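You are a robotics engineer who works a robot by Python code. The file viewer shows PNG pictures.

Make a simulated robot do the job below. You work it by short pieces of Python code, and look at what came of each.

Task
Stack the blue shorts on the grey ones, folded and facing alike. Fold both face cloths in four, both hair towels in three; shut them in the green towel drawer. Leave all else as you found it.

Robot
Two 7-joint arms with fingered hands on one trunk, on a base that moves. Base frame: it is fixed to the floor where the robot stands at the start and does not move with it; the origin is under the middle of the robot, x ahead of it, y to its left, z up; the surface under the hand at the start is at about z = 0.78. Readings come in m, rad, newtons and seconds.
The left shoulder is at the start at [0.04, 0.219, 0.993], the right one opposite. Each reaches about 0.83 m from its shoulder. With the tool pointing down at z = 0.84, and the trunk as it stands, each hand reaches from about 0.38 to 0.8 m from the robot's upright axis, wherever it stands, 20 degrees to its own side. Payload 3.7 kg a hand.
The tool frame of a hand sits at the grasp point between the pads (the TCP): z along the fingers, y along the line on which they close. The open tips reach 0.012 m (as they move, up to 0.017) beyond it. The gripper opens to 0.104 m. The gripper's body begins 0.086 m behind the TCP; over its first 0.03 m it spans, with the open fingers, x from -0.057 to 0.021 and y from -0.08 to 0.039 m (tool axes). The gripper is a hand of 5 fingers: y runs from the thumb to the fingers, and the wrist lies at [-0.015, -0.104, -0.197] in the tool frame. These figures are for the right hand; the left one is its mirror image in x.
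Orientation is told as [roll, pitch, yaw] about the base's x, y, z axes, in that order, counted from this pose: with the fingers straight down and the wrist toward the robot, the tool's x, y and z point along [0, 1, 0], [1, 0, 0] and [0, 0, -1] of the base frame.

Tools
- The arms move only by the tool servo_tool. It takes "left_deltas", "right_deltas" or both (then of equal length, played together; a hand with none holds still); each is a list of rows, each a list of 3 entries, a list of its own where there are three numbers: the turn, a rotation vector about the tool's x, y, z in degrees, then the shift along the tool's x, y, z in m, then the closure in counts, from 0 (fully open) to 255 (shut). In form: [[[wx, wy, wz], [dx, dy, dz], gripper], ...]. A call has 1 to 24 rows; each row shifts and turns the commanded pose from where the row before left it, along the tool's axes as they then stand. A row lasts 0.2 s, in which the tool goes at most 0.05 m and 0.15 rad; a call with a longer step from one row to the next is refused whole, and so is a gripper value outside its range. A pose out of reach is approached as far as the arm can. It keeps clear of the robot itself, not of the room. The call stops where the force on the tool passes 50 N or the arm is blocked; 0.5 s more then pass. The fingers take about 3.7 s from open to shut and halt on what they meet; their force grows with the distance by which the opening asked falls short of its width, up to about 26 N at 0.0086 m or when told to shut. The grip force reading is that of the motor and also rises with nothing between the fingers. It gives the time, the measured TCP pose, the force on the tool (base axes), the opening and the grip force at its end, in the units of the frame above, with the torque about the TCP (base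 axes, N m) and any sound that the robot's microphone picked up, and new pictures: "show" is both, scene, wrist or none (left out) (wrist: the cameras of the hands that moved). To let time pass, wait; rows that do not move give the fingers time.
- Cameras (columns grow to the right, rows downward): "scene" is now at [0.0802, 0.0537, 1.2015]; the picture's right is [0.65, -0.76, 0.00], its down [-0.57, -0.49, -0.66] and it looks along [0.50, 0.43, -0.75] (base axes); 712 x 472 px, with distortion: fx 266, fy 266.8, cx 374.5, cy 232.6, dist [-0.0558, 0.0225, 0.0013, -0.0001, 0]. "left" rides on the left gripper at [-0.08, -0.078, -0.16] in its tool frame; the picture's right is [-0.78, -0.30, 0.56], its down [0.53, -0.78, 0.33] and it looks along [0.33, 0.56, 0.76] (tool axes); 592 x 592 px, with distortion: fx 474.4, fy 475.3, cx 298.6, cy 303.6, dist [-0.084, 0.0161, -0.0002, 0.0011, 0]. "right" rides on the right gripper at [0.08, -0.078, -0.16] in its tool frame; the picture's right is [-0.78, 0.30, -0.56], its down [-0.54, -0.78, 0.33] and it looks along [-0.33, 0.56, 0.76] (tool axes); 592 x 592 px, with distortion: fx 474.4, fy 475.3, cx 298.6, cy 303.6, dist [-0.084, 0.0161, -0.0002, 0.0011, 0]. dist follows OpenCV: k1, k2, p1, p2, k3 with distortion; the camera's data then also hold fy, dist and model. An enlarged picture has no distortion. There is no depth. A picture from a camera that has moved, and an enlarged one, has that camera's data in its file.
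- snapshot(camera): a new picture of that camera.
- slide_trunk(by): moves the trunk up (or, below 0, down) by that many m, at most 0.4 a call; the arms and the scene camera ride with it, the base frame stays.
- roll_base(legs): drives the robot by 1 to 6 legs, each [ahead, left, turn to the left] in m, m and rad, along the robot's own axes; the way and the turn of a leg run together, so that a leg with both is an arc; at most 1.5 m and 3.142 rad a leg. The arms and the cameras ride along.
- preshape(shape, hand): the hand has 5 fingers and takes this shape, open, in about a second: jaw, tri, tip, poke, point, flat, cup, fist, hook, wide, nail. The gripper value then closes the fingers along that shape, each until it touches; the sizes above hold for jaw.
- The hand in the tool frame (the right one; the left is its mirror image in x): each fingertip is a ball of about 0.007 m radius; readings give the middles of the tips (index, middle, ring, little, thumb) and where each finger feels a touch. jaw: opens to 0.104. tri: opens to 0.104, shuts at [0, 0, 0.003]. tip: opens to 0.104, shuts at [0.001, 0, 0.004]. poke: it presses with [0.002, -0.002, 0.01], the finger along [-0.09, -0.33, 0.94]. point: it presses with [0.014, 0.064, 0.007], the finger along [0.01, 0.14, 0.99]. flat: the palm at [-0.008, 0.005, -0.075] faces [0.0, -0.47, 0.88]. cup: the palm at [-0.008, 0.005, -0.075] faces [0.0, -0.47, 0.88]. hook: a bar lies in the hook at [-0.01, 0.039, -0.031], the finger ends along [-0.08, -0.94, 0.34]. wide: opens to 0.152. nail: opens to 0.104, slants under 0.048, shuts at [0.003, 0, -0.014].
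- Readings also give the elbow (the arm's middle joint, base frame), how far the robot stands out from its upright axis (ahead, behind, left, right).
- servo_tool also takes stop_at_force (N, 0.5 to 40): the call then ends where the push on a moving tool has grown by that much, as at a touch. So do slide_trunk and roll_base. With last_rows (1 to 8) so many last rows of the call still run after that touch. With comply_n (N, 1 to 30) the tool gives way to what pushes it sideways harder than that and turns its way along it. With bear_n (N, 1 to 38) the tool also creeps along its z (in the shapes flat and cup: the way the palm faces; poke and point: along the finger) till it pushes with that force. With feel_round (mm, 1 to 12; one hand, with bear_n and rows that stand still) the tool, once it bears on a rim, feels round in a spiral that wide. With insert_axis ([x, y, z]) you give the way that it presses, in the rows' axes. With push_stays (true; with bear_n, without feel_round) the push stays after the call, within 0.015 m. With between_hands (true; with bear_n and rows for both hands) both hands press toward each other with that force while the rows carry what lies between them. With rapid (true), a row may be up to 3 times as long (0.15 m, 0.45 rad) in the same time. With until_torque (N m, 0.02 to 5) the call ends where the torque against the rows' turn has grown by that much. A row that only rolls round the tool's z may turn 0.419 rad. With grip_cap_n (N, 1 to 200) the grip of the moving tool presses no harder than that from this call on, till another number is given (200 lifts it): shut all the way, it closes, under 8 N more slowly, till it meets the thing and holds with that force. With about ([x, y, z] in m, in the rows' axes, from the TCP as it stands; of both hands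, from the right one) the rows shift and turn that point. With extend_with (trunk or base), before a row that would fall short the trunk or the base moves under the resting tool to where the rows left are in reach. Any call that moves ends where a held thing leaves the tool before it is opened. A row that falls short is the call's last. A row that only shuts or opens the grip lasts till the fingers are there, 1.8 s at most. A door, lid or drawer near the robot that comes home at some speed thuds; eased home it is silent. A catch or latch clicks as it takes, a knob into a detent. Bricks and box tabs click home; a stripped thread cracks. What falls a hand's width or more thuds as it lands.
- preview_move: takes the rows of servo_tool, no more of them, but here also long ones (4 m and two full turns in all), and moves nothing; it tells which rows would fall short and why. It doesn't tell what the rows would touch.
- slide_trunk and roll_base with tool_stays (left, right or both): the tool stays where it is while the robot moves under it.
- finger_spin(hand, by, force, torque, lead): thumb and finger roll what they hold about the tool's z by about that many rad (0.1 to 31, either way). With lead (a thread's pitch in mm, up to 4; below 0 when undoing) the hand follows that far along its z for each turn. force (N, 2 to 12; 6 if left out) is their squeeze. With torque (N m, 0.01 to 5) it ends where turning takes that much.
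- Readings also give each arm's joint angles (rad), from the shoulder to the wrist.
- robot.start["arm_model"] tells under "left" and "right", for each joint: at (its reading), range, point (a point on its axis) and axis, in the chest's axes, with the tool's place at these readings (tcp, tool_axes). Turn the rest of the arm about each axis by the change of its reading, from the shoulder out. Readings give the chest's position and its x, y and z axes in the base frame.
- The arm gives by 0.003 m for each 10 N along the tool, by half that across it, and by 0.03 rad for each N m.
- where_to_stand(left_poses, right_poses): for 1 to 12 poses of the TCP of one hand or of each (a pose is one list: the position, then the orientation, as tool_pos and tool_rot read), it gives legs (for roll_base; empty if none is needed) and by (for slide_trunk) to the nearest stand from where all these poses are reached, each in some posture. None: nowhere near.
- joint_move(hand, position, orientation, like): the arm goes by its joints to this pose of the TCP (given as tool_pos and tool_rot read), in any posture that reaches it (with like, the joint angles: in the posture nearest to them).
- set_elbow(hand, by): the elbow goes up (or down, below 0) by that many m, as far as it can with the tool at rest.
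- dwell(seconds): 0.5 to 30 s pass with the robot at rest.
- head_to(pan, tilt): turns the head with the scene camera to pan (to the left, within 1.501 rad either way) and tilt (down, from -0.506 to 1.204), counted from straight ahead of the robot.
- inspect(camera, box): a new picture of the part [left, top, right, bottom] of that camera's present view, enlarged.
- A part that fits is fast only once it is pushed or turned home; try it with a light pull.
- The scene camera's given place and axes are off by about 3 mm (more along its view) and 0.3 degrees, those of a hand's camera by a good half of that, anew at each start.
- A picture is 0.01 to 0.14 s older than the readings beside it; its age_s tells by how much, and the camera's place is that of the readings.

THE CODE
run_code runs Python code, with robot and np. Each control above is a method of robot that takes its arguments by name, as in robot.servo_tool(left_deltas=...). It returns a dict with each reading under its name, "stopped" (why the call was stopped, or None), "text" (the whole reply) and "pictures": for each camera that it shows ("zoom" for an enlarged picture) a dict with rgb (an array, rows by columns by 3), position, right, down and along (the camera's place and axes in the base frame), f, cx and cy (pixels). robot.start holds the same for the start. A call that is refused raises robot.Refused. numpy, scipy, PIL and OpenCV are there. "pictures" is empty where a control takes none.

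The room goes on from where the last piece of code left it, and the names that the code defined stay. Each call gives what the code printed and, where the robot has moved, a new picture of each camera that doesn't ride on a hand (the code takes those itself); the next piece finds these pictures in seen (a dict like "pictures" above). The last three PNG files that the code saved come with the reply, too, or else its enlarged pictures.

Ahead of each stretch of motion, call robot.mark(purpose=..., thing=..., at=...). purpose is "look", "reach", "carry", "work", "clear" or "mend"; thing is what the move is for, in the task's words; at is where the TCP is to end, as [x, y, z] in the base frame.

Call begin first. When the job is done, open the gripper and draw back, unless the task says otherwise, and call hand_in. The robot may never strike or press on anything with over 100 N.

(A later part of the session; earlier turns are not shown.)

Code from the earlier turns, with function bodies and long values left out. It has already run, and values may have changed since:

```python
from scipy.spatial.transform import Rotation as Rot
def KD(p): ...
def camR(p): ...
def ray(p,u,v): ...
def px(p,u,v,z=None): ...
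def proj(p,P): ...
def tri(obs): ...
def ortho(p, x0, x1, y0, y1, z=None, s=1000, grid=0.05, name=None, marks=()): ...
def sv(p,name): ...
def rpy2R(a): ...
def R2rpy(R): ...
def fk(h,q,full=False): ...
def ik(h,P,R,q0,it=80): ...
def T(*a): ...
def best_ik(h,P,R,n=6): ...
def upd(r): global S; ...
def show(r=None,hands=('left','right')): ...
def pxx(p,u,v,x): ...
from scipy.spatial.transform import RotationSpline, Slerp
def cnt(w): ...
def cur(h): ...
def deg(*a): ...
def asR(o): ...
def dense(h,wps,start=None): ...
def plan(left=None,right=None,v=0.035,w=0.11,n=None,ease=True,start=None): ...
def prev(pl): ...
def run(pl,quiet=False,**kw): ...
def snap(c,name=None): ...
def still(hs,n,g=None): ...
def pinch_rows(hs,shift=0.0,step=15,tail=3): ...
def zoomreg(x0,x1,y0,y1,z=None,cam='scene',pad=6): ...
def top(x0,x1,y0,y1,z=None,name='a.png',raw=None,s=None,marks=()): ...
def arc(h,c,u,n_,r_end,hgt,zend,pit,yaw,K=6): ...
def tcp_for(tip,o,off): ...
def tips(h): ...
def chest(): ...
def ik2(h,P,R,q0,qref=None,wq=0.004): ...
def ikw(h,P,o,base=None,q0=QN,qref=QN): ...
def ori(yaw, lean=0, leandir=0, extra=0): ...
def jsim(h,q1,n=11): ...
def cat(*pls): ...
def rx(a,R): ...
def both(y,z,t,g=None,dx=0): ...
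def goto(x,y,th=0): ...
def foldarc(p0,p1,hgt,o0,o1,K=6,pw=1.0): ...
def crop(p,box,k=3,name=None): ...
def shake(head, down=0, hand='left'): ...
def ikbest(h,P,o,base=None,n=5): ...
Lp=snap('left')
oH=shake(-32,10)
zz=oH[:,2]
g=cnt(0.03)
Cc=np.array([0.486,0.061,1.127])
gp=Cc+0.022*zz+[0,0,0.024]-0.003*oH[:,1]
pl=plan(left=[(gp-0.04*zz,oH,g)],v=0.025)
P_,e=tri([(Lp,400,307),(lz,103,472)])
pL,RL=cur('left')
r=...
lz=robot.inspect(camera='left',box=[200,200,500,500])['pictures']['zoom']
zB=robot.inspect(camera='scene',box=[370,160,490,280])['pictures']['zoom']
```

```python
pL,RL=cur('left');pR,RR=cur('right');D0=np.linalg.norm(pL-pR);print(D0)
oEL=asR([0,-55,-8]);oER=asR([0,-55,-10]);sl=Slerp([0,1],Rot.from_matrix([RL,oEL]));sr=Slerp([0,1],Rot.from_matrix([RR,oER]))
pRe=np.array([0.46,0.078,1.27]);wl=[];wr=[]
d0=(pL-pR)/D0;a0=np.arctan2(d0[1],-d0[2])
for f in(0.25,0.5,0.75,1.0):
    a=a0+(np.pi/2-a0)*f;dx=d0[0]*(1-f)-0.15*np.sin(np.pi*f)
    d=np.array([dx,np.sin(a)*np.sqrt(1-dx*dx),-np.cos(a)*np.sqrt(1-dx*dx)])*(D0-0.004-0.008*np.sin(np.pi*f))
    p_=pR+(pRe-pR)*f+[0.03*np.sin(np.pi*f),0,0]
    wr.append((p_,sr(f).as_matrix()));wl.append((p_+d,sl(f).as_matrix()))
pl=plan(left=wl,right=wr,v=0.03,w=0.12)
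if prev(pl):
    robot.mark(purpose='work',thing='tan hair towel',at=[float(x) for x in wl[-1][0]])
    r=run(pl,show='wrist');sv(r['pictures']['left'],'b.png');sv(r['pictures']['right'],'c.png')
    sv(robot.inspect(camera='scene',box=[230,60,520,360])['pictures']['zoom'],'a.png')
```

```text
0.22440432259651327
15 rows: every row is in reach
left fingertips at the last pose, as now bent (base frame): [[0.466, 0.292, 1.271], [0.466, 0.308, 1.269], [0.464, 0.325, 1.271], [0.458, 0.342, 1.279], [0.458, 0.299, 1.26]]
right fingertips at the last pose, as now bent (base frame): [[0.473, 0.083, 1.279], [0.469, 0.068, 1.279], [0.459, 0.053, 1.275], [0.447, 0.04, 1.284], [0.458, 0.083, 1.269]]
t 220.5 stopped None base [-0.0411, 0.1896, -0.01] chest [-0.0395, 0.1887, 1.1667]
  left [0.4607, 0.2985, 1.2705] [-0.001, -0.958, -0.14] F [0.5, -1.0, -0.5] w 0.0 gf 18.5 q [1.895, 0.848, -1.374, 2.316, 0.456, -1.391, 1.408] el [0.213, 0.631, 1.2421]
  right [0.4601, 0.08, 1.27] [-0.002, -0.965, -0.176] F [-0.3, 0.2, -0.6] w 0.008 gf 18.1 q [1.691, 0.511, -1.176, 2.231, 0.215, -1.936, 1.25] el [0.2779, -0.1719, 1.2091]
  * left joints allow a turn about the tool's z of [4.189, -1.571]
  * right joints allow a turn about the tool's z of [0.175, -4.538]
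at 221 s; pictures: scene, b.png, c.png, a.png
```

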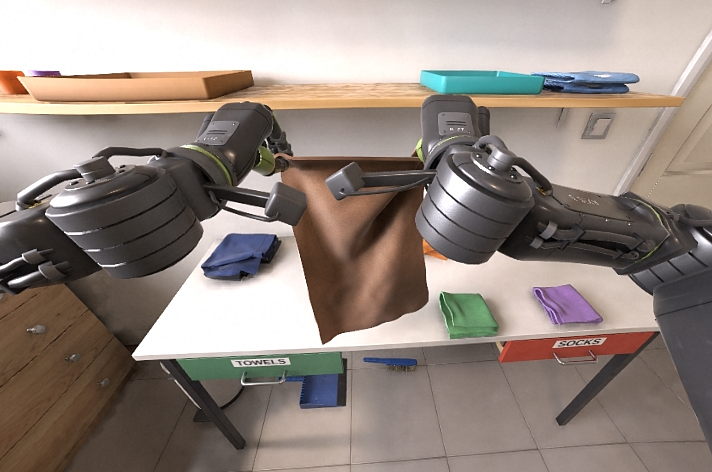

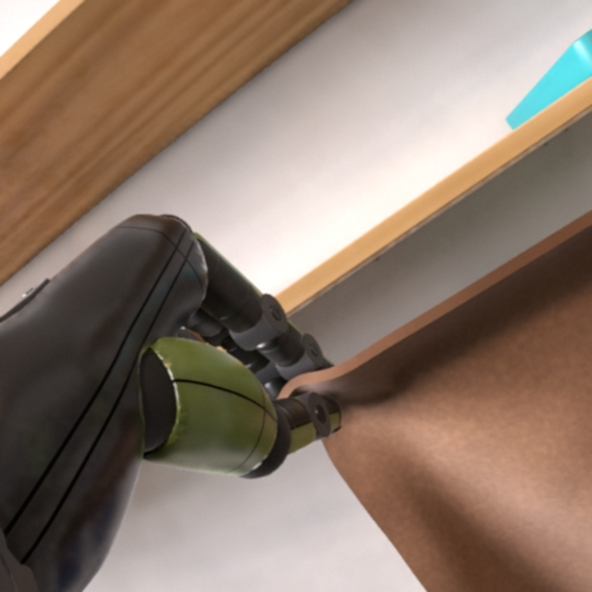

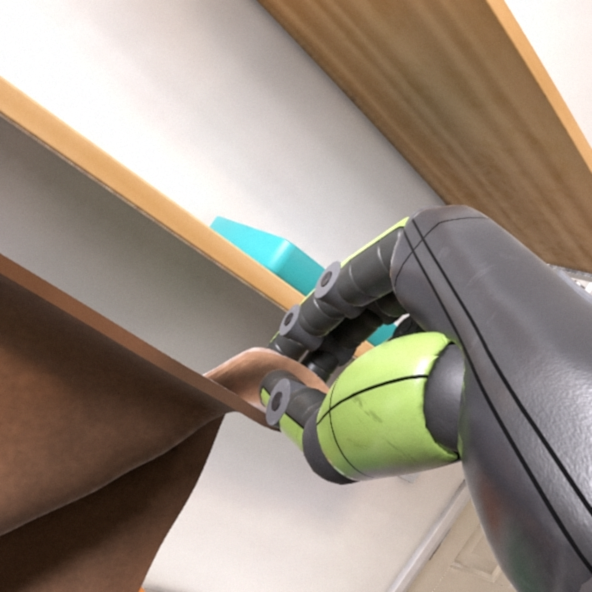

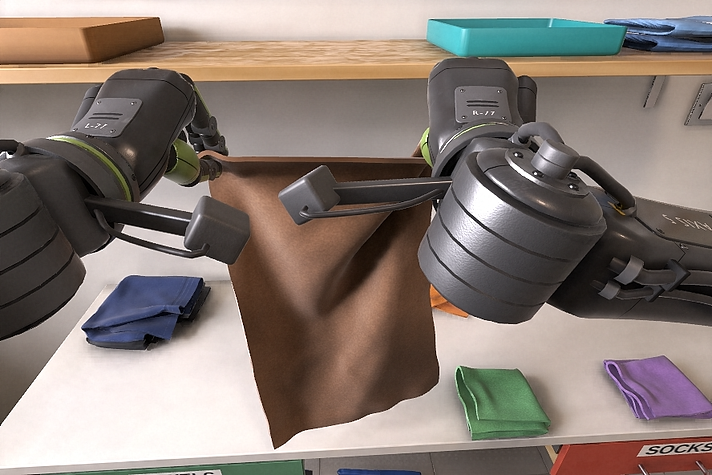

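```python
z=robot.inspect(camera='scene',box=[230,60,520,360])['pictures']['zoom']
for zz in(0.80,0.83,0.86): a_,b_=px(z,277,448,zz),px(z,438,385,zz);print(zz,a_,b_,np.linalg.norm(a_-b_),np.linalg.norm(a_-cur('left')[0]),np.linalg.norm(b_-cur('right')[0]))
robot.mark(purpose='carry',thing='tan hair towel',at=[0.35,0.44,1.27])
r=goto(-0.15,0.33)
sv(robot.inspect(camera='scene',box=[230,60,520,360])['pictures']['zoom'],'a.png')
```

```text
0.8 [0.457 0.285 0.8  ] [0.568 0.001 0.8  ] 0.3046640600512935 0.47070879697314594 0.4886599852631812
0.83 [0.438 0.28  0.83 ] [0.543 0.01  0.83 ] 0.2893286207869667 0.44149692352801784 0.45313418816643236
0.86 [0.418 0.275 0.86 ] [0.518 0.02  0.86 ] 0.2739931815226398 0.4133841444131025 0.4184514453641515
t 225.7 stopped None base [-0.1538, 0.328, -0.001] chest [-0.1514, 0.3288, 1.1664]
  left [0.3471, 0.4444, 1.2711] [-0.005, -0.96, -0.126] F [0.4, -1.2, -0.4] w 0.0 gf 17.5 q [1.895, 0.85, -1.374, 2.316, 0.457, -1.391, 1.408] el [0.097, 0.7731, 1.2419]
  right [0.3487, 0.2259, 1.2714] [-0.004, -0.967, -0.164] F [-0.3, 0.5, -0.6] w 0.008 gf 17.5 q [1.691, 0.511, -1.176, 2.232, 0.215, -1.936, 1.25] el [0.1709, -0.0301, 1.2091]
at 226 s; pictures: scene, a.png
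```

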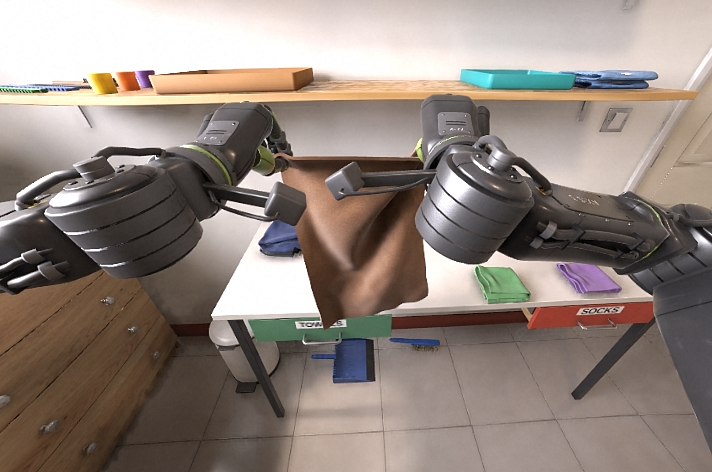

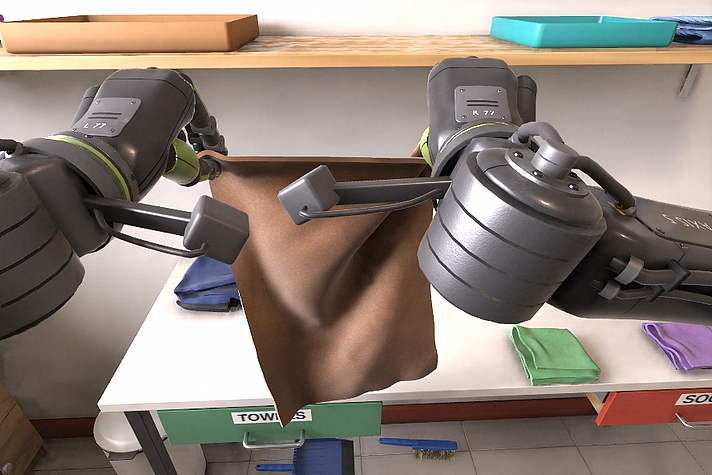

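```python
YL,YR=0.447,0.224
wl=[([0.365,YL,1.15],[0,-48,-5]),([0.42,YL,0.98],[0,-36,-3]),([0.54,YL,0.865],[0,-28,-2])]
wr=[([0.362,YR,1.15],[0,-48,-6]),([0.42,YR,0.98],[0,-36,-3]),([0.54,YR,0.865],[0,-28,-2])]
pl=plan(left=wl,right=wr,v=0.035)
if prev(pl):
    robot.mark(purpose='work',thing='tan hair towel',at=[0.54,YL,0.865])
    r=run(pl,quiet=True)
    robot.mark(purpose='work',thing='tan hair towel',at=[0.80,YL,0.865])
    r=upd(robot.roll_base(legs=[[0.26,0,0]]));show(r)
    r=upd(robot.head_to(pan=0,tilt=0.92))
    p=top(0.38,0.92,0.08,0.58,z=0.782,raw='b.png');sv(snap('right'),'c.png')
```

```text
15 rows: every row is in reach
left fingertips at the last pose, as now bent (base frame): [[0.548, 0.44, 0.863], [0.544, 0.456, 0.862], [0.542, 0.473, 0.865], [0.539, 0.489, 0.877], [0.534, 0.446, 0.857]]
right fingertips at the last pose, as now bent (base frame): [[0.556, 0.228, 0.867], [0.554, 0.212, 0.867], [0.545, 0.197, 0.867], [0.541, 0.182, 0.879], [0.539, 0.227, 0.864]]
t 234.8 stopped None base [0.1076, 0.3285, -0.001] chest [0.115, 0.3285, 1.1662]
  left [0.8024, 0.4487, 0.8641] [0.0, -0.489, -0.033] F [0.6, -1.1, -0.3] w 0.0 gf 17.9 q [1.304, 0.475, -1.719, 1.342, 0.12, -0.82, 1.607] el [0.426, 0.6759, 1.0871]
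  right [0.8019, 0.2251, 0.8639] [0.003, -0.489, -0.039] F [0.1, 1.1, -0.4] w 0.0065 gf 17.4 q [1.159, 0.424, -1.487, 1.33, 0.061, -0.948, 1.477] el [0.4222, -0.0021, 1.049]
at 236 s; pictures: scene, a.png, b.png, c.png
```

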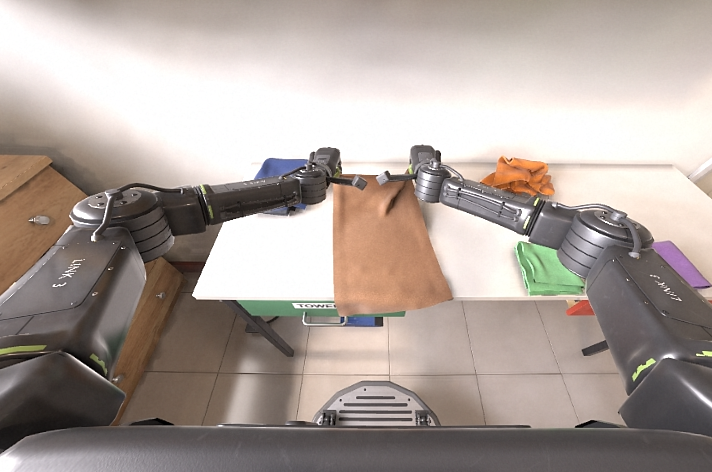

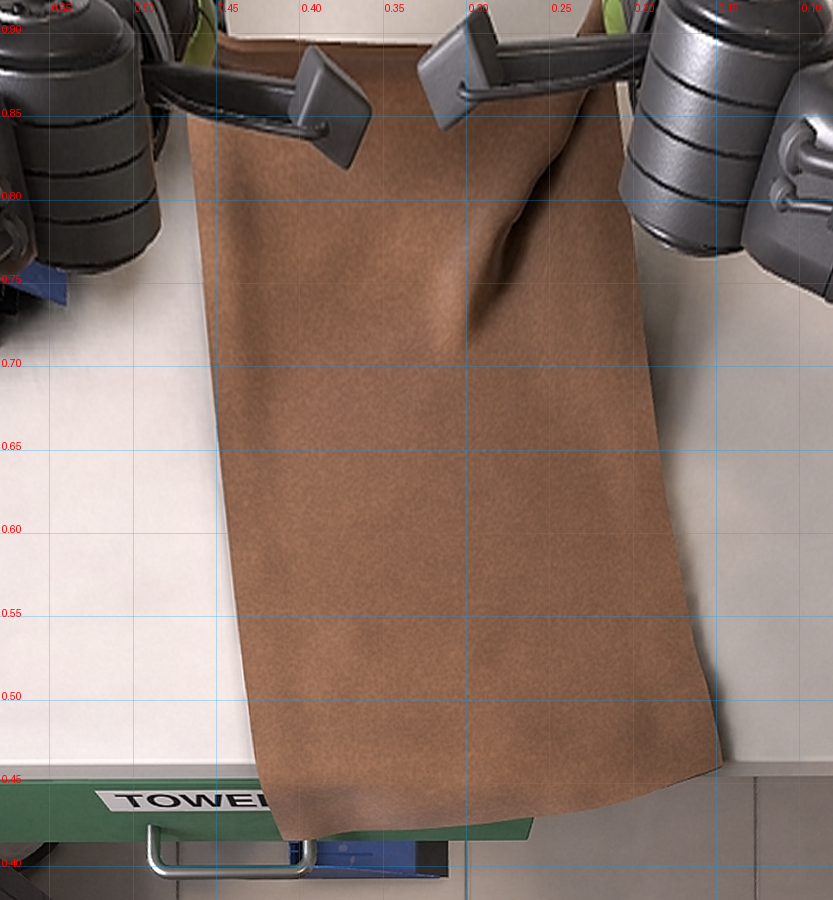

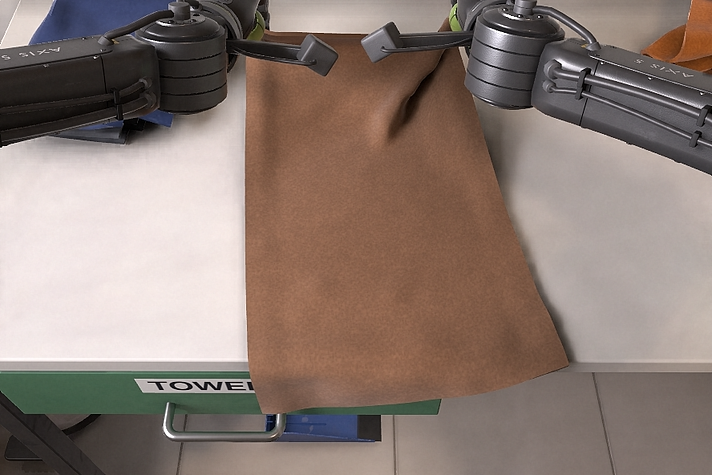

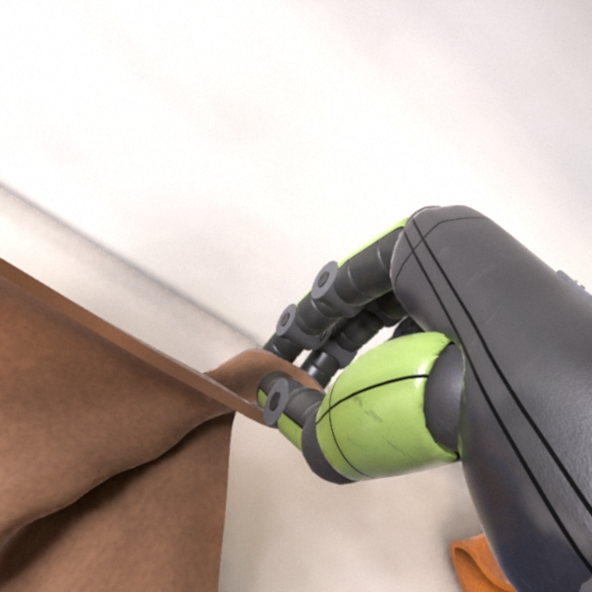

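```python
pl=plan(left=[([0.885,0.44,0.875],[0,-30,-6])],right=[([0.835,0.2235,0.87],[0,-28,-8])],v=0.02)
if prev(pl):
    robot.mark(purpose='work',thing='tan hair towel',at=[0.885,0.44,0.875])
    r=run(pl,show='wrist');p=top(0.42,0.94,0.08,0.58,z=0.782,raw='b.png');sv(r['pictures']['left'],'c.png')
```

```text
6 rows: every row is in reach
left fingertips at the last pose, as now bent (base frame): [[0.89, 0.433, 0.873], [0.889, 0.45, 0.872], [0.887, 0.467, 0.875], [0.885, 0.483, 0.887], [0.878, 0.44, 0.867]]
right fingertips at the last pose, as now bent (base frame): [[0.85, 0.229, 0.872], [0.846, 0.21, 0.873], [0.836, 0.196, 0.873], [0.83, 0.182, 0.884], [0.833, 0.228, 0.869]]
t 237.6 stopped None base [0.1074, 0.3286, -0.001] chest [0.1114, 0.3284, 1.1663]
  left [0.8857, 0.4401, 0.8754] [0.002, -0.524, -0.108] F [0.0, -0.2, -0.1] w 0.0 gf 18.1 q [1.319, 0.239, -1.707, 0.778, 0.244, -0.429, 1.445] el [0.4482, 0.6049, 1.0871]
  right [0.835, 0.2241, 0.8708] [0.002, -0.49, -0.141] F [0.0, 0.2, -0.4] w 0.0065 gf 17.9 q [1.183, 0.297, -1.454, 1.107, 0.082, -0.948, 1.464] el [0.4361, 0.0371, 1.052]
  * left joints allow a turn about the tool's z of [0.698, -0.873]
  * right joints allow a turn about the tool's z of [1.047, -0.873]
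at 238 s; pictures: scene, a.png, b.png, c.png
```

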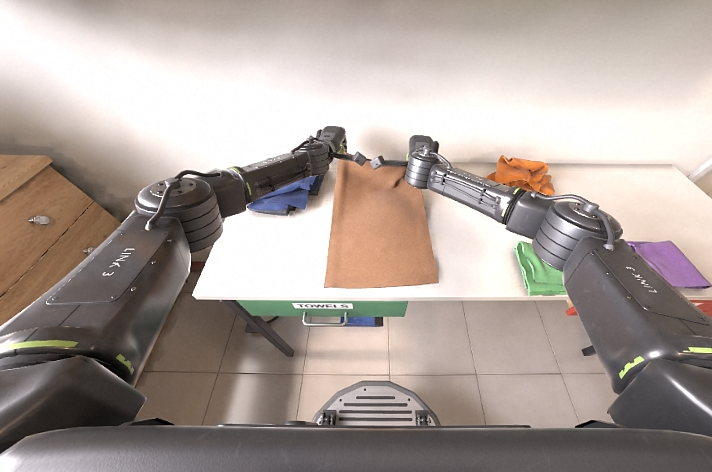

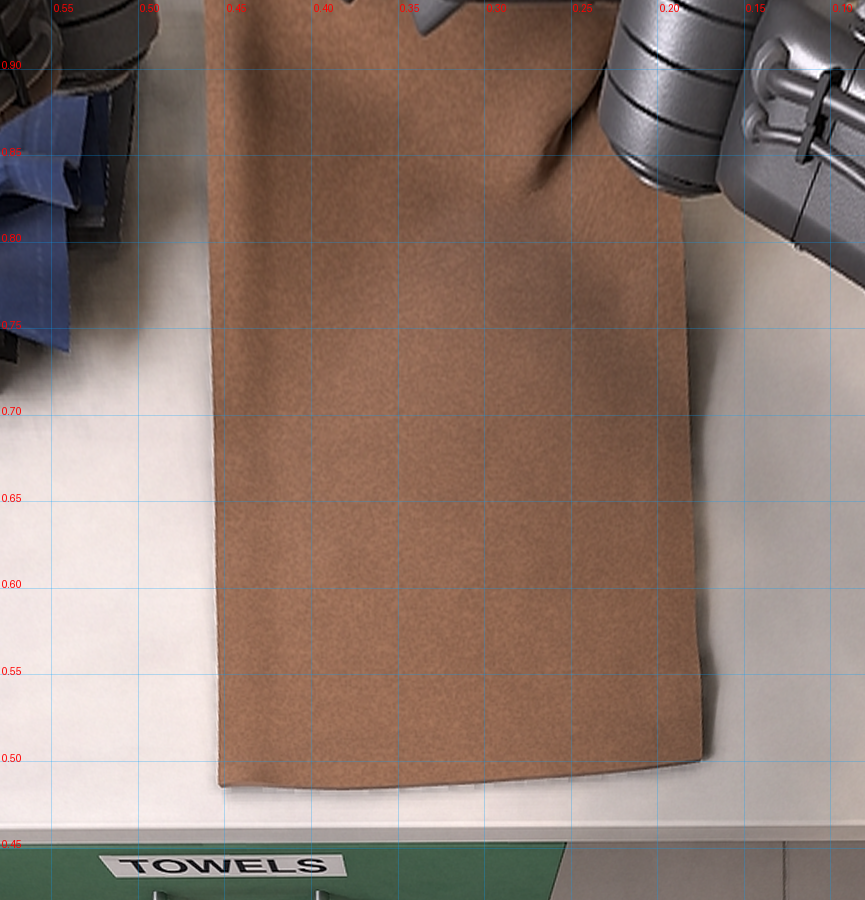

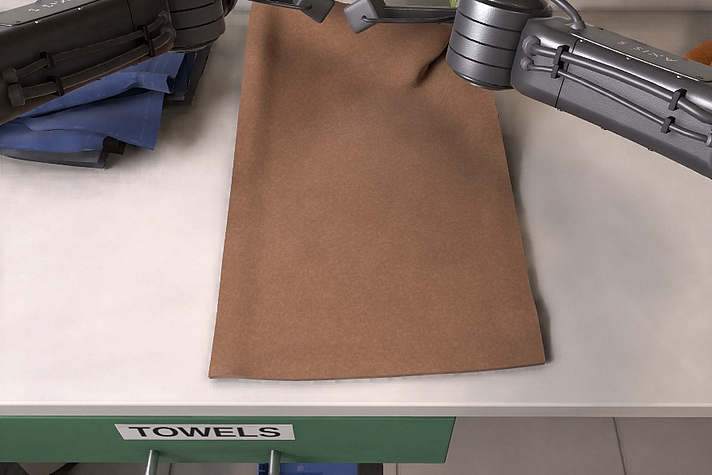

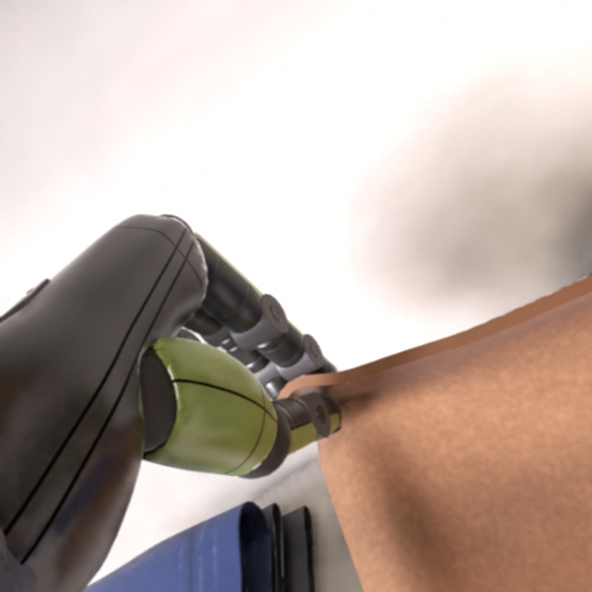

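```python
wl=[([0.83,0.438,0.892],[0,-35,-6]),([0.77,0.436,0.885],[0,-40,-6]),([0.71,0.435,0.85],[0,-46,-6]),([0.675,0.434,0.81],[0,-50,-6])]
wr=[([0.812,0.224,0.866],[0,-33,-8]),([0.785,0.224,0.856],[0,-39,-8]),([0.752,0.224,0.836],[0,-45,-8]),([0.73,0.224,0.812],[0,-50,-8])]
pl=plan(left=wl,right=wr,v=0.022)
if prev(pl):
    robot.mark(purpose='work',thing='tan hair towel',at=[0.675,0.434,0.81])
    r=run(pl,show='wrist');p=top(0.42,0.90,0.08,0.58,z=0.787);sv(r['pictures']['right'],'b.png');sv(r['pictures']['left'],'c.png')
```

```text
13 rows: every row is in reach
left fingertips at the last pose, as now bent (base frame): [[0.68, 0.427, 0.81], [0.679, 0.443, 0.808], [0.677, 0.46, 0.81], [0.67, 0.477, 0.819], [0.671, 0.433, 0.8]]
right fingertips at the last pose, as now bent (base frame): [[0.743, 0.229, 0.818], [0.739, 0.211, 0.818], [0.73, 0.197, 0.816], [0.719, 0.183, 0.825], [0.728, 0.228, 0.809]]
t 241.6 stopped None base [0.1074, 0.3286, -0.001] chest [0.1098, 0.3283, 1.1658]
  left [0.6734, 0.4339, 0.8099] [-0.007, -0.869, -0.093] F [0.6, -1.1, -0.2] w 0.0 gf 18.4 q [0.887, 0.6, -1.707, 1.651, -0.796, -1.154, 2.021] el [0.355, 0.7119, 0.9921]
  right [0.73, 0.2234, 0.812] [-0.006, -0.869, -0.132] F [-0.4, 0.3, -0.2] w 0.0067 gf 18.1 q [0.899, 0.41, -1.613, 1.408, -0.654, -1.274, 1.948] el [0.3821, 0.0031, 0.9787]
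  * left joints allow a turn about the tool's z of [5.411, -2.793]
  * right joints allow a turn about the tool's z of [2.269, -2.094]
at 242 s; pictures: scene, a.png, b.png, c.png
```

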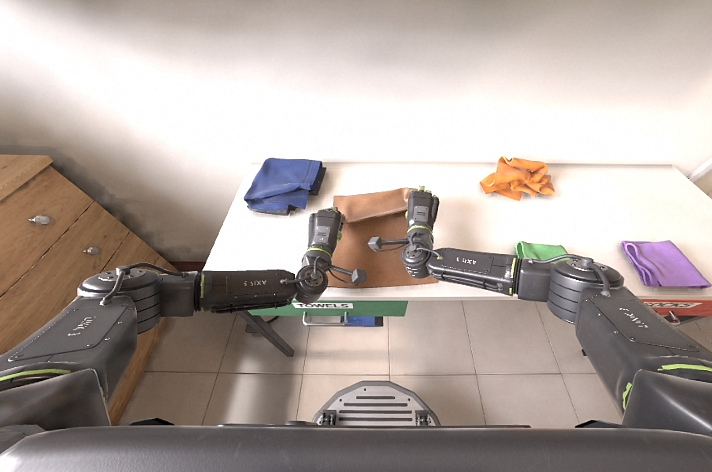

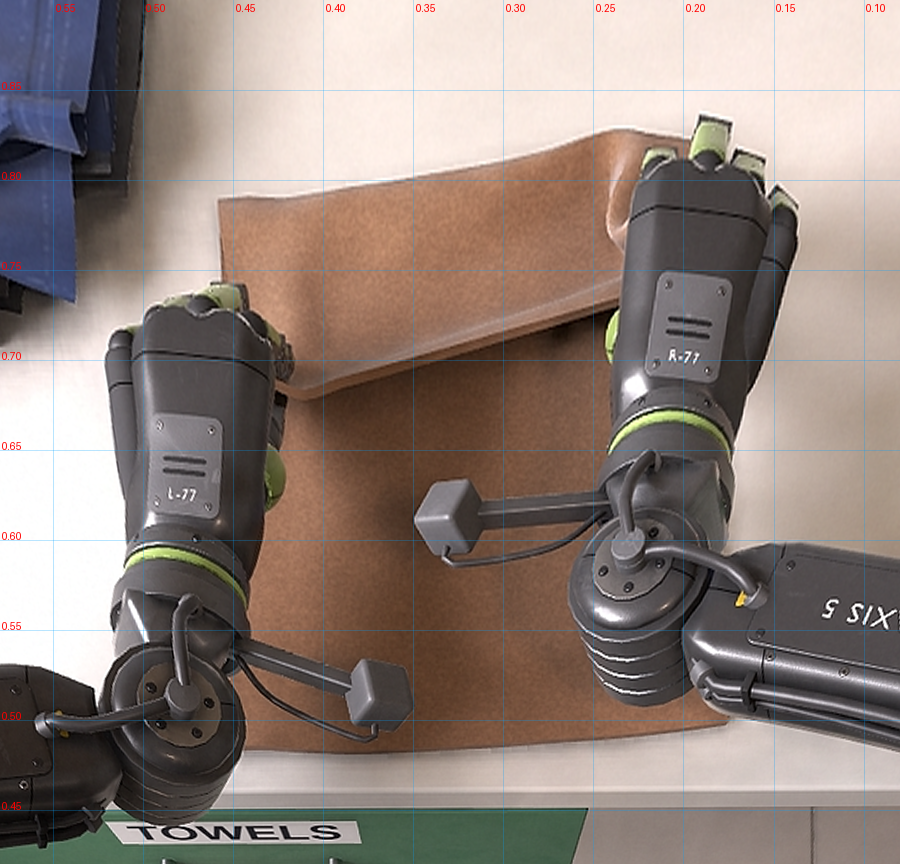

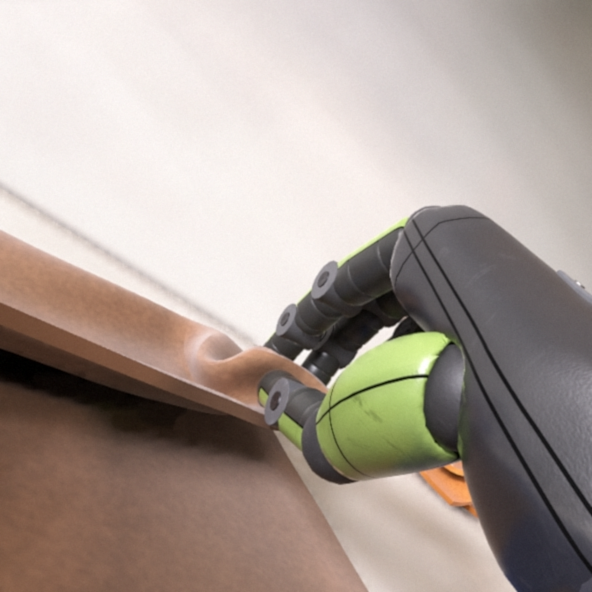

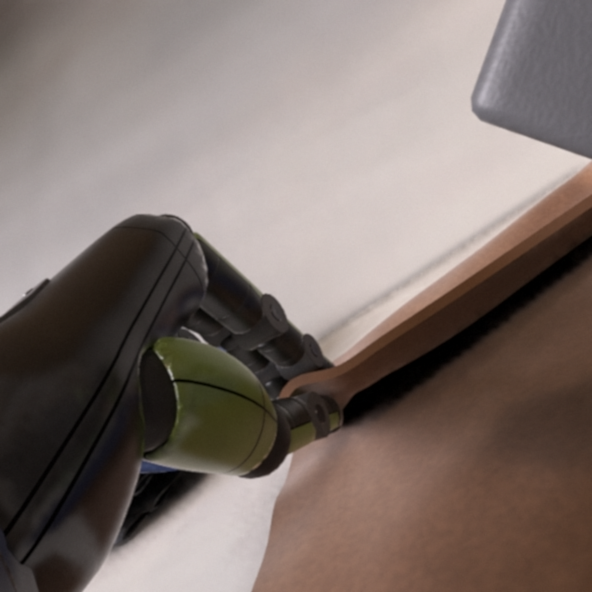

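```python
pL,RL=cur('left');pR,RR=cur('right')
robot.mark(purpose='work',thing='tan hair towel',at=[0.682,0.218,0.812])
r=run(plan(right=[([0.682,0.218,0.814],[0,-50,-6])],v=0.018),show='wrist')
p=top(0.42,0.90,0.08,0.58,z=0.787,name='b.png')
pR,RR=cur('right');g=cnt(0.04)
robot.mark(purpose='clear',thing='tan hair towel',at=[0.655,0.434,0.822])
r=run(plan(left=[(pL+[-0.014,0.004,0.012],None,g)],right=[(pR+[-0.014,-0.004,0.012],None,g)],n=8,ease=False),show='wrist')
p=top(0.42,0.90,0.08,0.58,z=0.787);sv(r['pictures']['right'],'c.png')
```

```text
t 243.1 stopped None base [0.1074, 0.3286, -0.001] chest [0.1097, 0.3283, 1.1659]
  right [0.6821, 0.2186, 0.8134] [0.007, -0.873, -0.12] F [0.1, -0.5, -0.4] w 0.0067 gf 17.5 q [0.853, 0.499, -1.644, 1.604, -0.702, -1.37, 1.932] el [0.3651, -0.024, 0.9761]
  * right joints allow a turn about the tool's z of [2.443, -2.094]
t 245.2 stopped None base [0.1074, 0.3286, -0.001] chest [0.1094, 0.3282, 1.1659]
  left [0.6594, 0.4373, 0.8221] [-0.009, -0.869, -0.093] F [0.2, -0.2, -0.1] w 0.0395 gf 0.0 q [0.883, 0.642, -1.702, 1.737, -0.789, -1.182, 1.983] el [0.3491, 0.7228, 0.996]
  right [0.6677, 0.2145, 0.8258] [0.007, -0.871, -0.11] F [-0.2, -0.6, -0.5] w 0.0382 gf 0.0 q [0.85, 0.546, -1.639, 1.698, -0.703, -1.396, 1.895] el [0.359, -0.0369, 0.9799]
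  * left joints allow a turn about the tool's z of [5.411, -2.793]
  * right joints allow a turn about the tool's z of [2.443, -2.094]
at 245 s; pictures: scene, b.png, a.png, c.png
```

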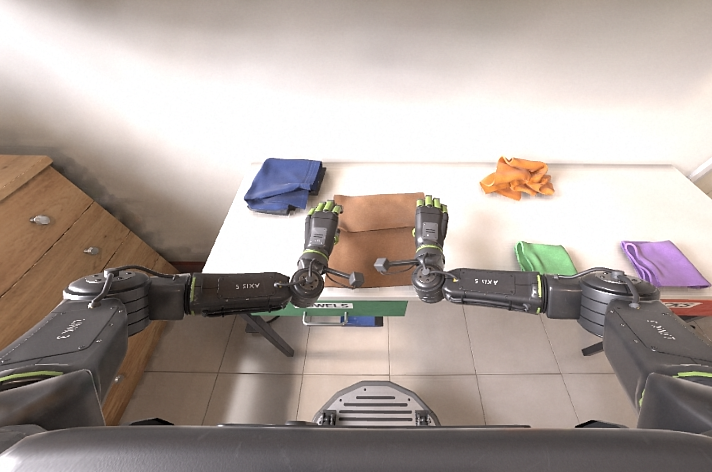

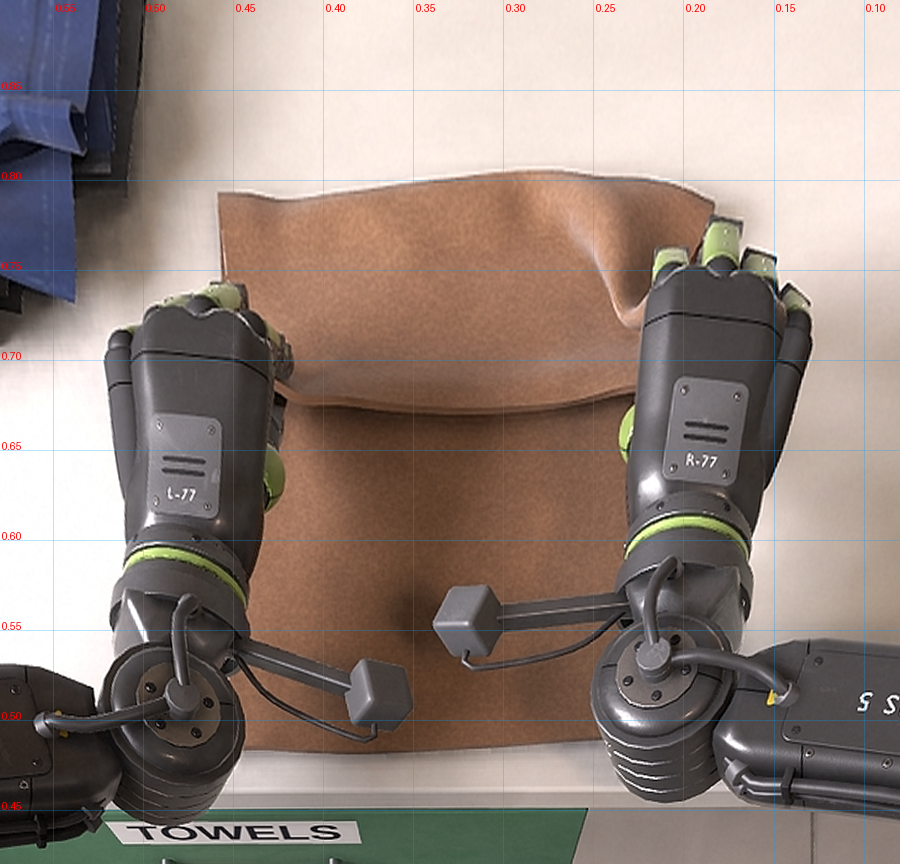

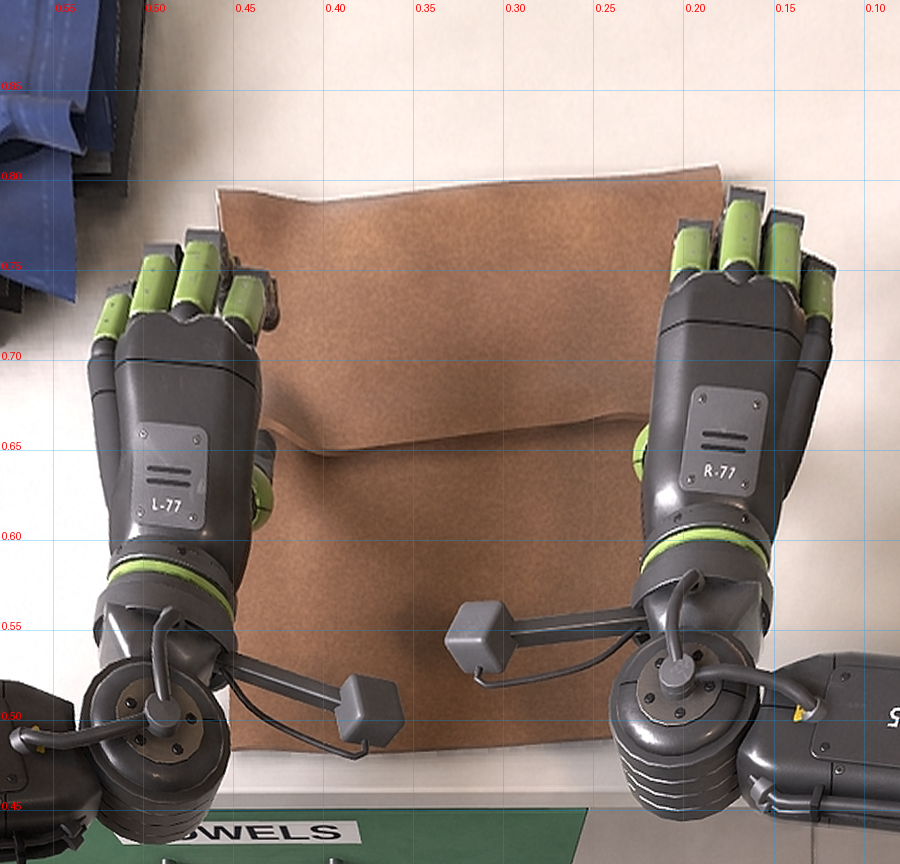

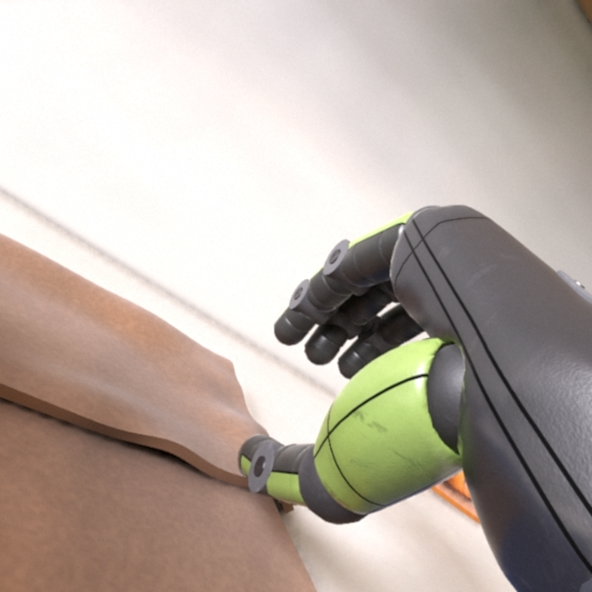

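```python
pL,RL=cur('left');pR,RR=cur('right');g=cnt(0.036)
wl=[(pL+[-0.035,0.003,0.004],None,g),([0.57,0.436,0.855],[0,-28,-2],g),([0.499,0.432,0.812],[0,0,2],g)]
wr=[(pR+[-0.035,-0.003,0.006],None,g),([0.578,0.205,0.855],[0,-28,-2],g),([0.507,0.198,0.812],[0,0,2],g)]
pl=plan(left=wl,right=wr,v=0.03,w=0.125)
fl=foldarc([0.51,0.432,0.79],[0.745,0.438,0.812],0.10,[0,0,2],[0,22,2]);fr=foldarc([0.518,0.198,0.79],[0.752,0.206,0.812],0.10,[0,0,2],[0,22,2])
prev(plan(left=wl+fl,right=wr+fr,v=0.045,w=0.14))
if prev(pl):
    robot.mark(purpose='reach',thing='tan hair towel',at=[0.499,0.432,0.812])
    r=run(pl,show='wrist');Lp,Rp=r['pictures']['left'],r['pictures']['right']
    ortho(Lp,0.44,0.58,0.35,0.49,z=0.782,s=4000,grid=0.01,name='b.png',marks=tips('left'));ortho(Rp,0.44,0.58,0.14,0.28,z=0.782,s=4000,grid=0.01,name='c.png',marks=tips('right'))
    p=top(0.42,0.90,0.08,0.58,z=0.785)
```

```text
16 rows: every row is in reach
left fingertips at the last pose, as now bent (base frame): [[0.769, 0.433, 0.798], [0.769, 0.45, 0.799], [0.77, 0.467, 0.802], [0.777, 0.482, 0.812], [0.719, 0.437, 0.82]]
right fingertips at the last pose, as now bent (base frame): [[0.775, 0.213, 0.799], [0.776, 0.196, 0.799], [0.778, 0.18, 0.802], [0.784, 0.164, 0.813], [0.725, 0.204, 0.82]]
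10 rows: every row is in reach
left fingertips at the last pose, as now bent (base frame): [[0.527, 0.427, 0.807], [0.526, 0.444, 0.807], [0.526, 0.461, 0.811], [0.528, 0.476, 0.823], [0.472, 0.431, 0.808]]
right fingertips at the last pose, as now bent (base frame): [[0.534, 0.206, 0.807], [0.534, 0.189, 0.807], [0.535, 0.173, 0.811], [0.537, 0.157, 0.823], [0.479, 0.197, 0.808]]
t 247.6 stopped None base [0.1074, 0.3286, -0.001] chest [0.1087, 0.3281, 1.1657]
  left [0.4989, 0.4327, 0.8109] [0.005, -0.005, 0.028] F [0.4, 0.1, -0.1] w 0.0365 gf 0.1 q [0.97, 0.689, -1.539, 2.213, 0.337, -1.553, 1.548] el [0.3581, 0.735, 1.021]
  right [0.507, 0.1983, 0.8116] [-0.002, -0.005, 0.03] F [0.2, 0.3, -0.3] w 0.037 gf 0.1 q [0.951, 0.81, -1.497, 2.229, 0.354, -1.431, 1.45] el [0.34, -0.1061, 1.032]
  * left joints allow a turn about the tool's z of [4.363, -1.396]
  * right joints allow a turn about the tool's z of [1.571, -4.363]
at 248 s; pictures: scene, b.png, c.png, a.png
```

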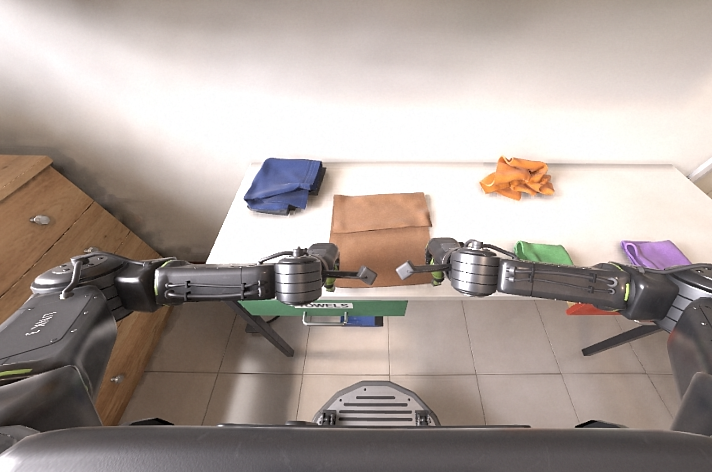

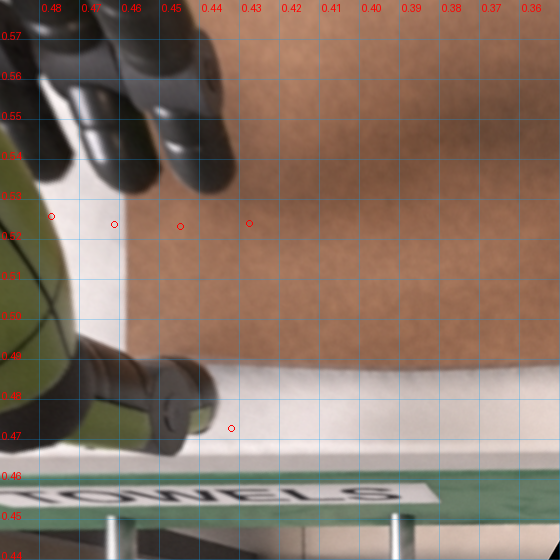

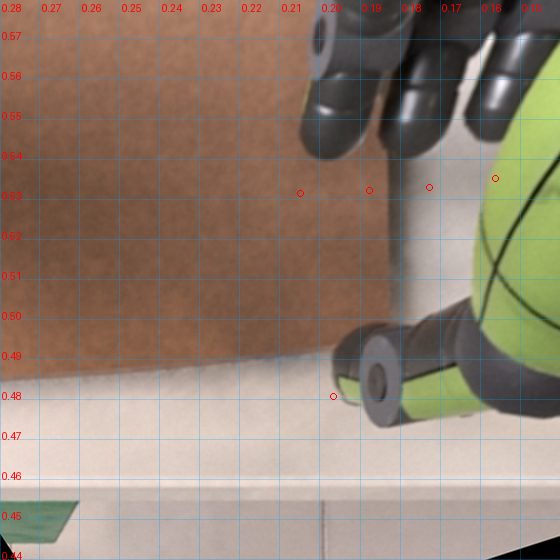

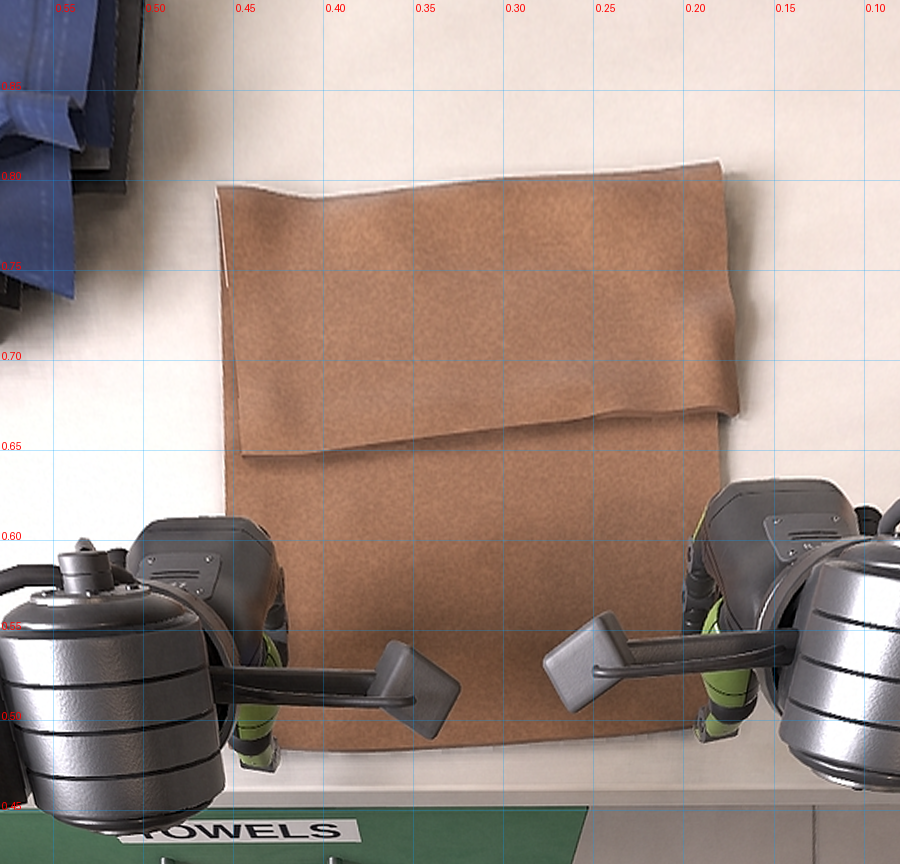

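```python
robot.mark(purpose='reach',thing='tan hair towel',at=[0.506,0.436,0.792])
r=run(plan(left=[([0.506,0.436,0.796],[0,-4,2])],right=[([0.509,0.203,0.796],[0,-4,2])],v=0.015),quiet=True)
robot.mark(purpose='work',thing='tan hair towel',at=[0.517,0.436,0.79])
r=run(cat(still(['left','right'],7),pinch_rows(['left','right'],0.011,step=13)),bear_n=6,grip_cap_n=12,show='wrist')
sv(r['pictures']['left'],'b.png');sv(r['pictures']['right'],'c.png')
p=top(0.42,0.90,0.08,0.58,z=0.785);print(r['left_fingertips'],r['right_fingertips'])
```

```text
t 252.6 stopped None base [0.1074, 0.3286, -0.001] chest [0.1073, 0.3282, 1.1657]
  left [0.5179, 0.4355, 0.79] [-0.002, -0.071, 0.037] F [-1.1, 0.0, 7.0] w 0.0107 gf 12.2 q [0.927, 0.686, -1.56, 2.133, 0.218, -1.471, 1.56] el [0.3511, 0.7339, 1.0111]
  right [0.521, 0.2039, 0.7885] [-0.002, -0.073, 0.038] F [-1.2, 0.6, 6.4] w 0.0147 gf 12.0 q [0.894, 0.78, -1.522, 2.152, 0.215, -1.361, 1.468] el [0.3359, -0.099, 1.0172]
  * left_mean force [-1.05, -0.29, 6.64]
  * right_mean force [-1.09, 0.73, 5.84]
  * left joints allow a turn about the tool's z of [1.222, -0.698]
  * right joints allow a turn about the tool's z of [0.873, -1.047]
[[-0.0057, 0.0109, 0.0038], [0.0114, 0.0096, 0.002], [0.0276, 0.008, 0.0004], [0.043, 0.0097, -0.0124], [-0.0011, -0.006, 0.0002]] [[0.0056, 0.0122, 0.0027], [-0.0112, 0.0126, 0.0015], [-0.0271, 0.0099, 0.0007], [-0.0422, 0.0115, -0.0125], [0.0011, -0.0047, 0.0007]]
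at 253 s; pictures: scene, b.png, c.png, a.png
```

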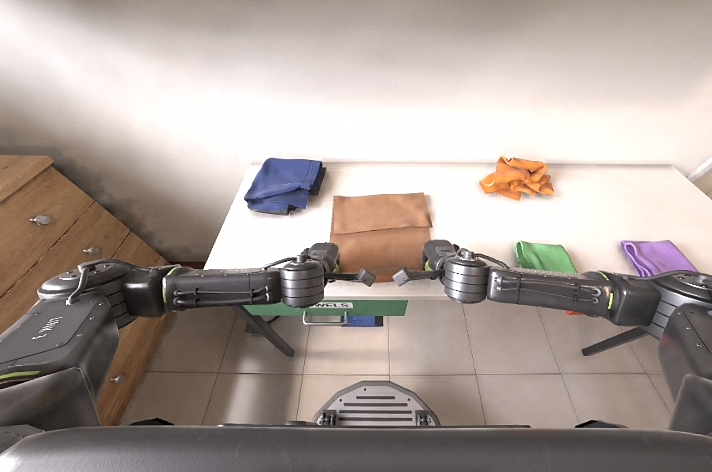

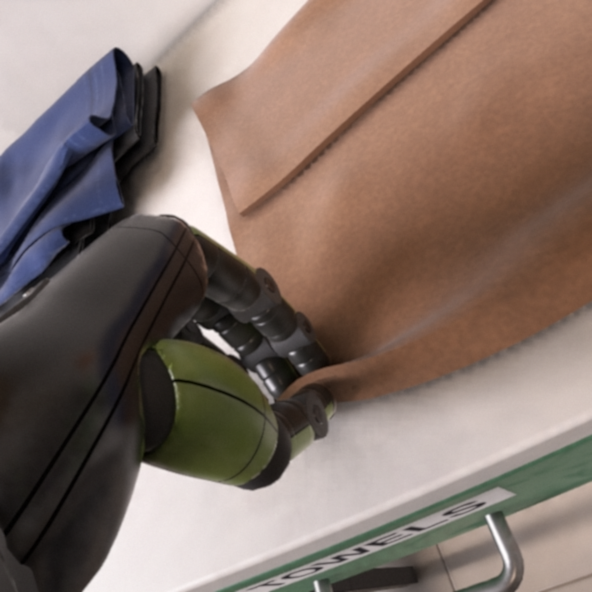

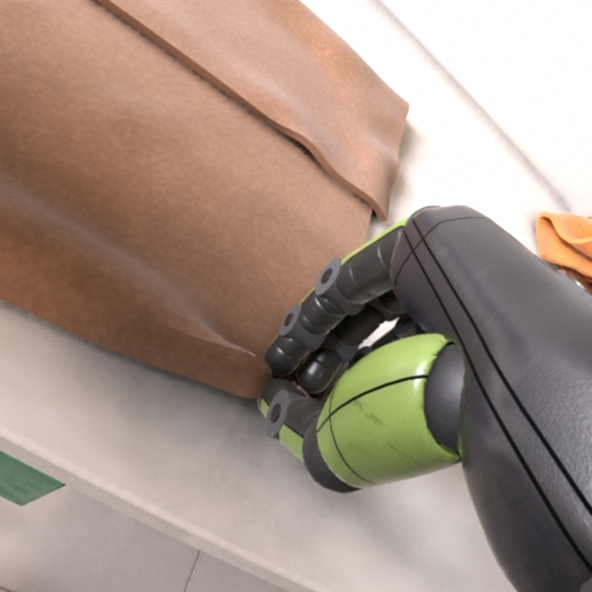

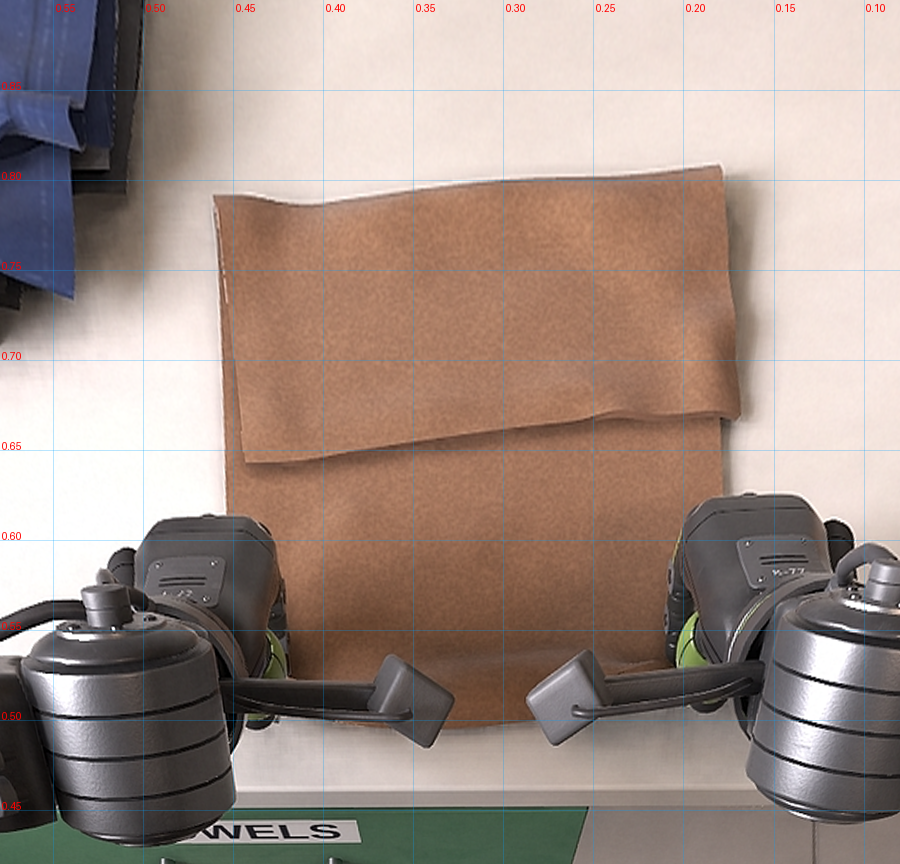

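```python
pL,RL=cur('left');pR,RR=cur('right')
fl=foldarc(pL,[0.735,0.441,0.812],0.095,RL,[0,24,2]);fr=foldarc(pR,[0.742,0.211,0.812],0.095,RR,[0,24,2])
pl=plan(left=fl,right=fr,v=0.024)
if prev(pl):
    robot.mark(purpose='work',thing='tan hair towel',at=[0.735,0.441,0.812])
    r=run(pl,show='wrist');sv(r['pictures']['left'],'b.png');sv(r['pictures']['right'],'c.png')
    p=top(0.52,0.90,0.08,0.58,z=0.79)
```

```text
15 rows: every row is in reach
left fingertips at the last pose, as now bent (base frame): [[0.745, 0.436, 0.801], [0.744, 0.453, 0.802], [0.742, 0.47, 0.805], [0.748, 0.485, 0.815], [0.73, 0.441, 0.811]]
right fingertips at the last pose, as now bent (base frame): [[0.751, 0.217, 0.8], [0.753, 0.2, 0.801], [0.752, 0.184, 0.804], [0.759, 0.169, 0.814], [0.737, 0.212, 0.81]]
t 256.8 stopped None base [0.1074, 0.3286, -0.001] chest [0.1114, 0.3282, 1.1661]
  left [0.7357, 0.4425, 0.8079] [0.004, 0.422, 0.035] F [0.5, 0.0, -0.1] w 0.0037 gf 12.4 q [1.258, 0.126, -1.286, 0.618, 1.079, -1.258, 0.524] el [0.4489, 0.57, 1.075]
  right [0.7418, 0.2108, 0.808] [0.004, 0.419, 0.038] F [0.5, 1.0, -0.2] w 0.005 gf 11.9 q [1.262, 0.124, -1.269, 0.574, 1.096, -1.237, 0.415] el [0.4518, 0.09, 1.0761]
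  * left joints allow a turn about the tool's z of [0.524, -0.349]
  * right joints allow a turn about the tool's z of [0.349, -0.349]
at 257 s; pictures: scene, b.png, c.png, a.png
```

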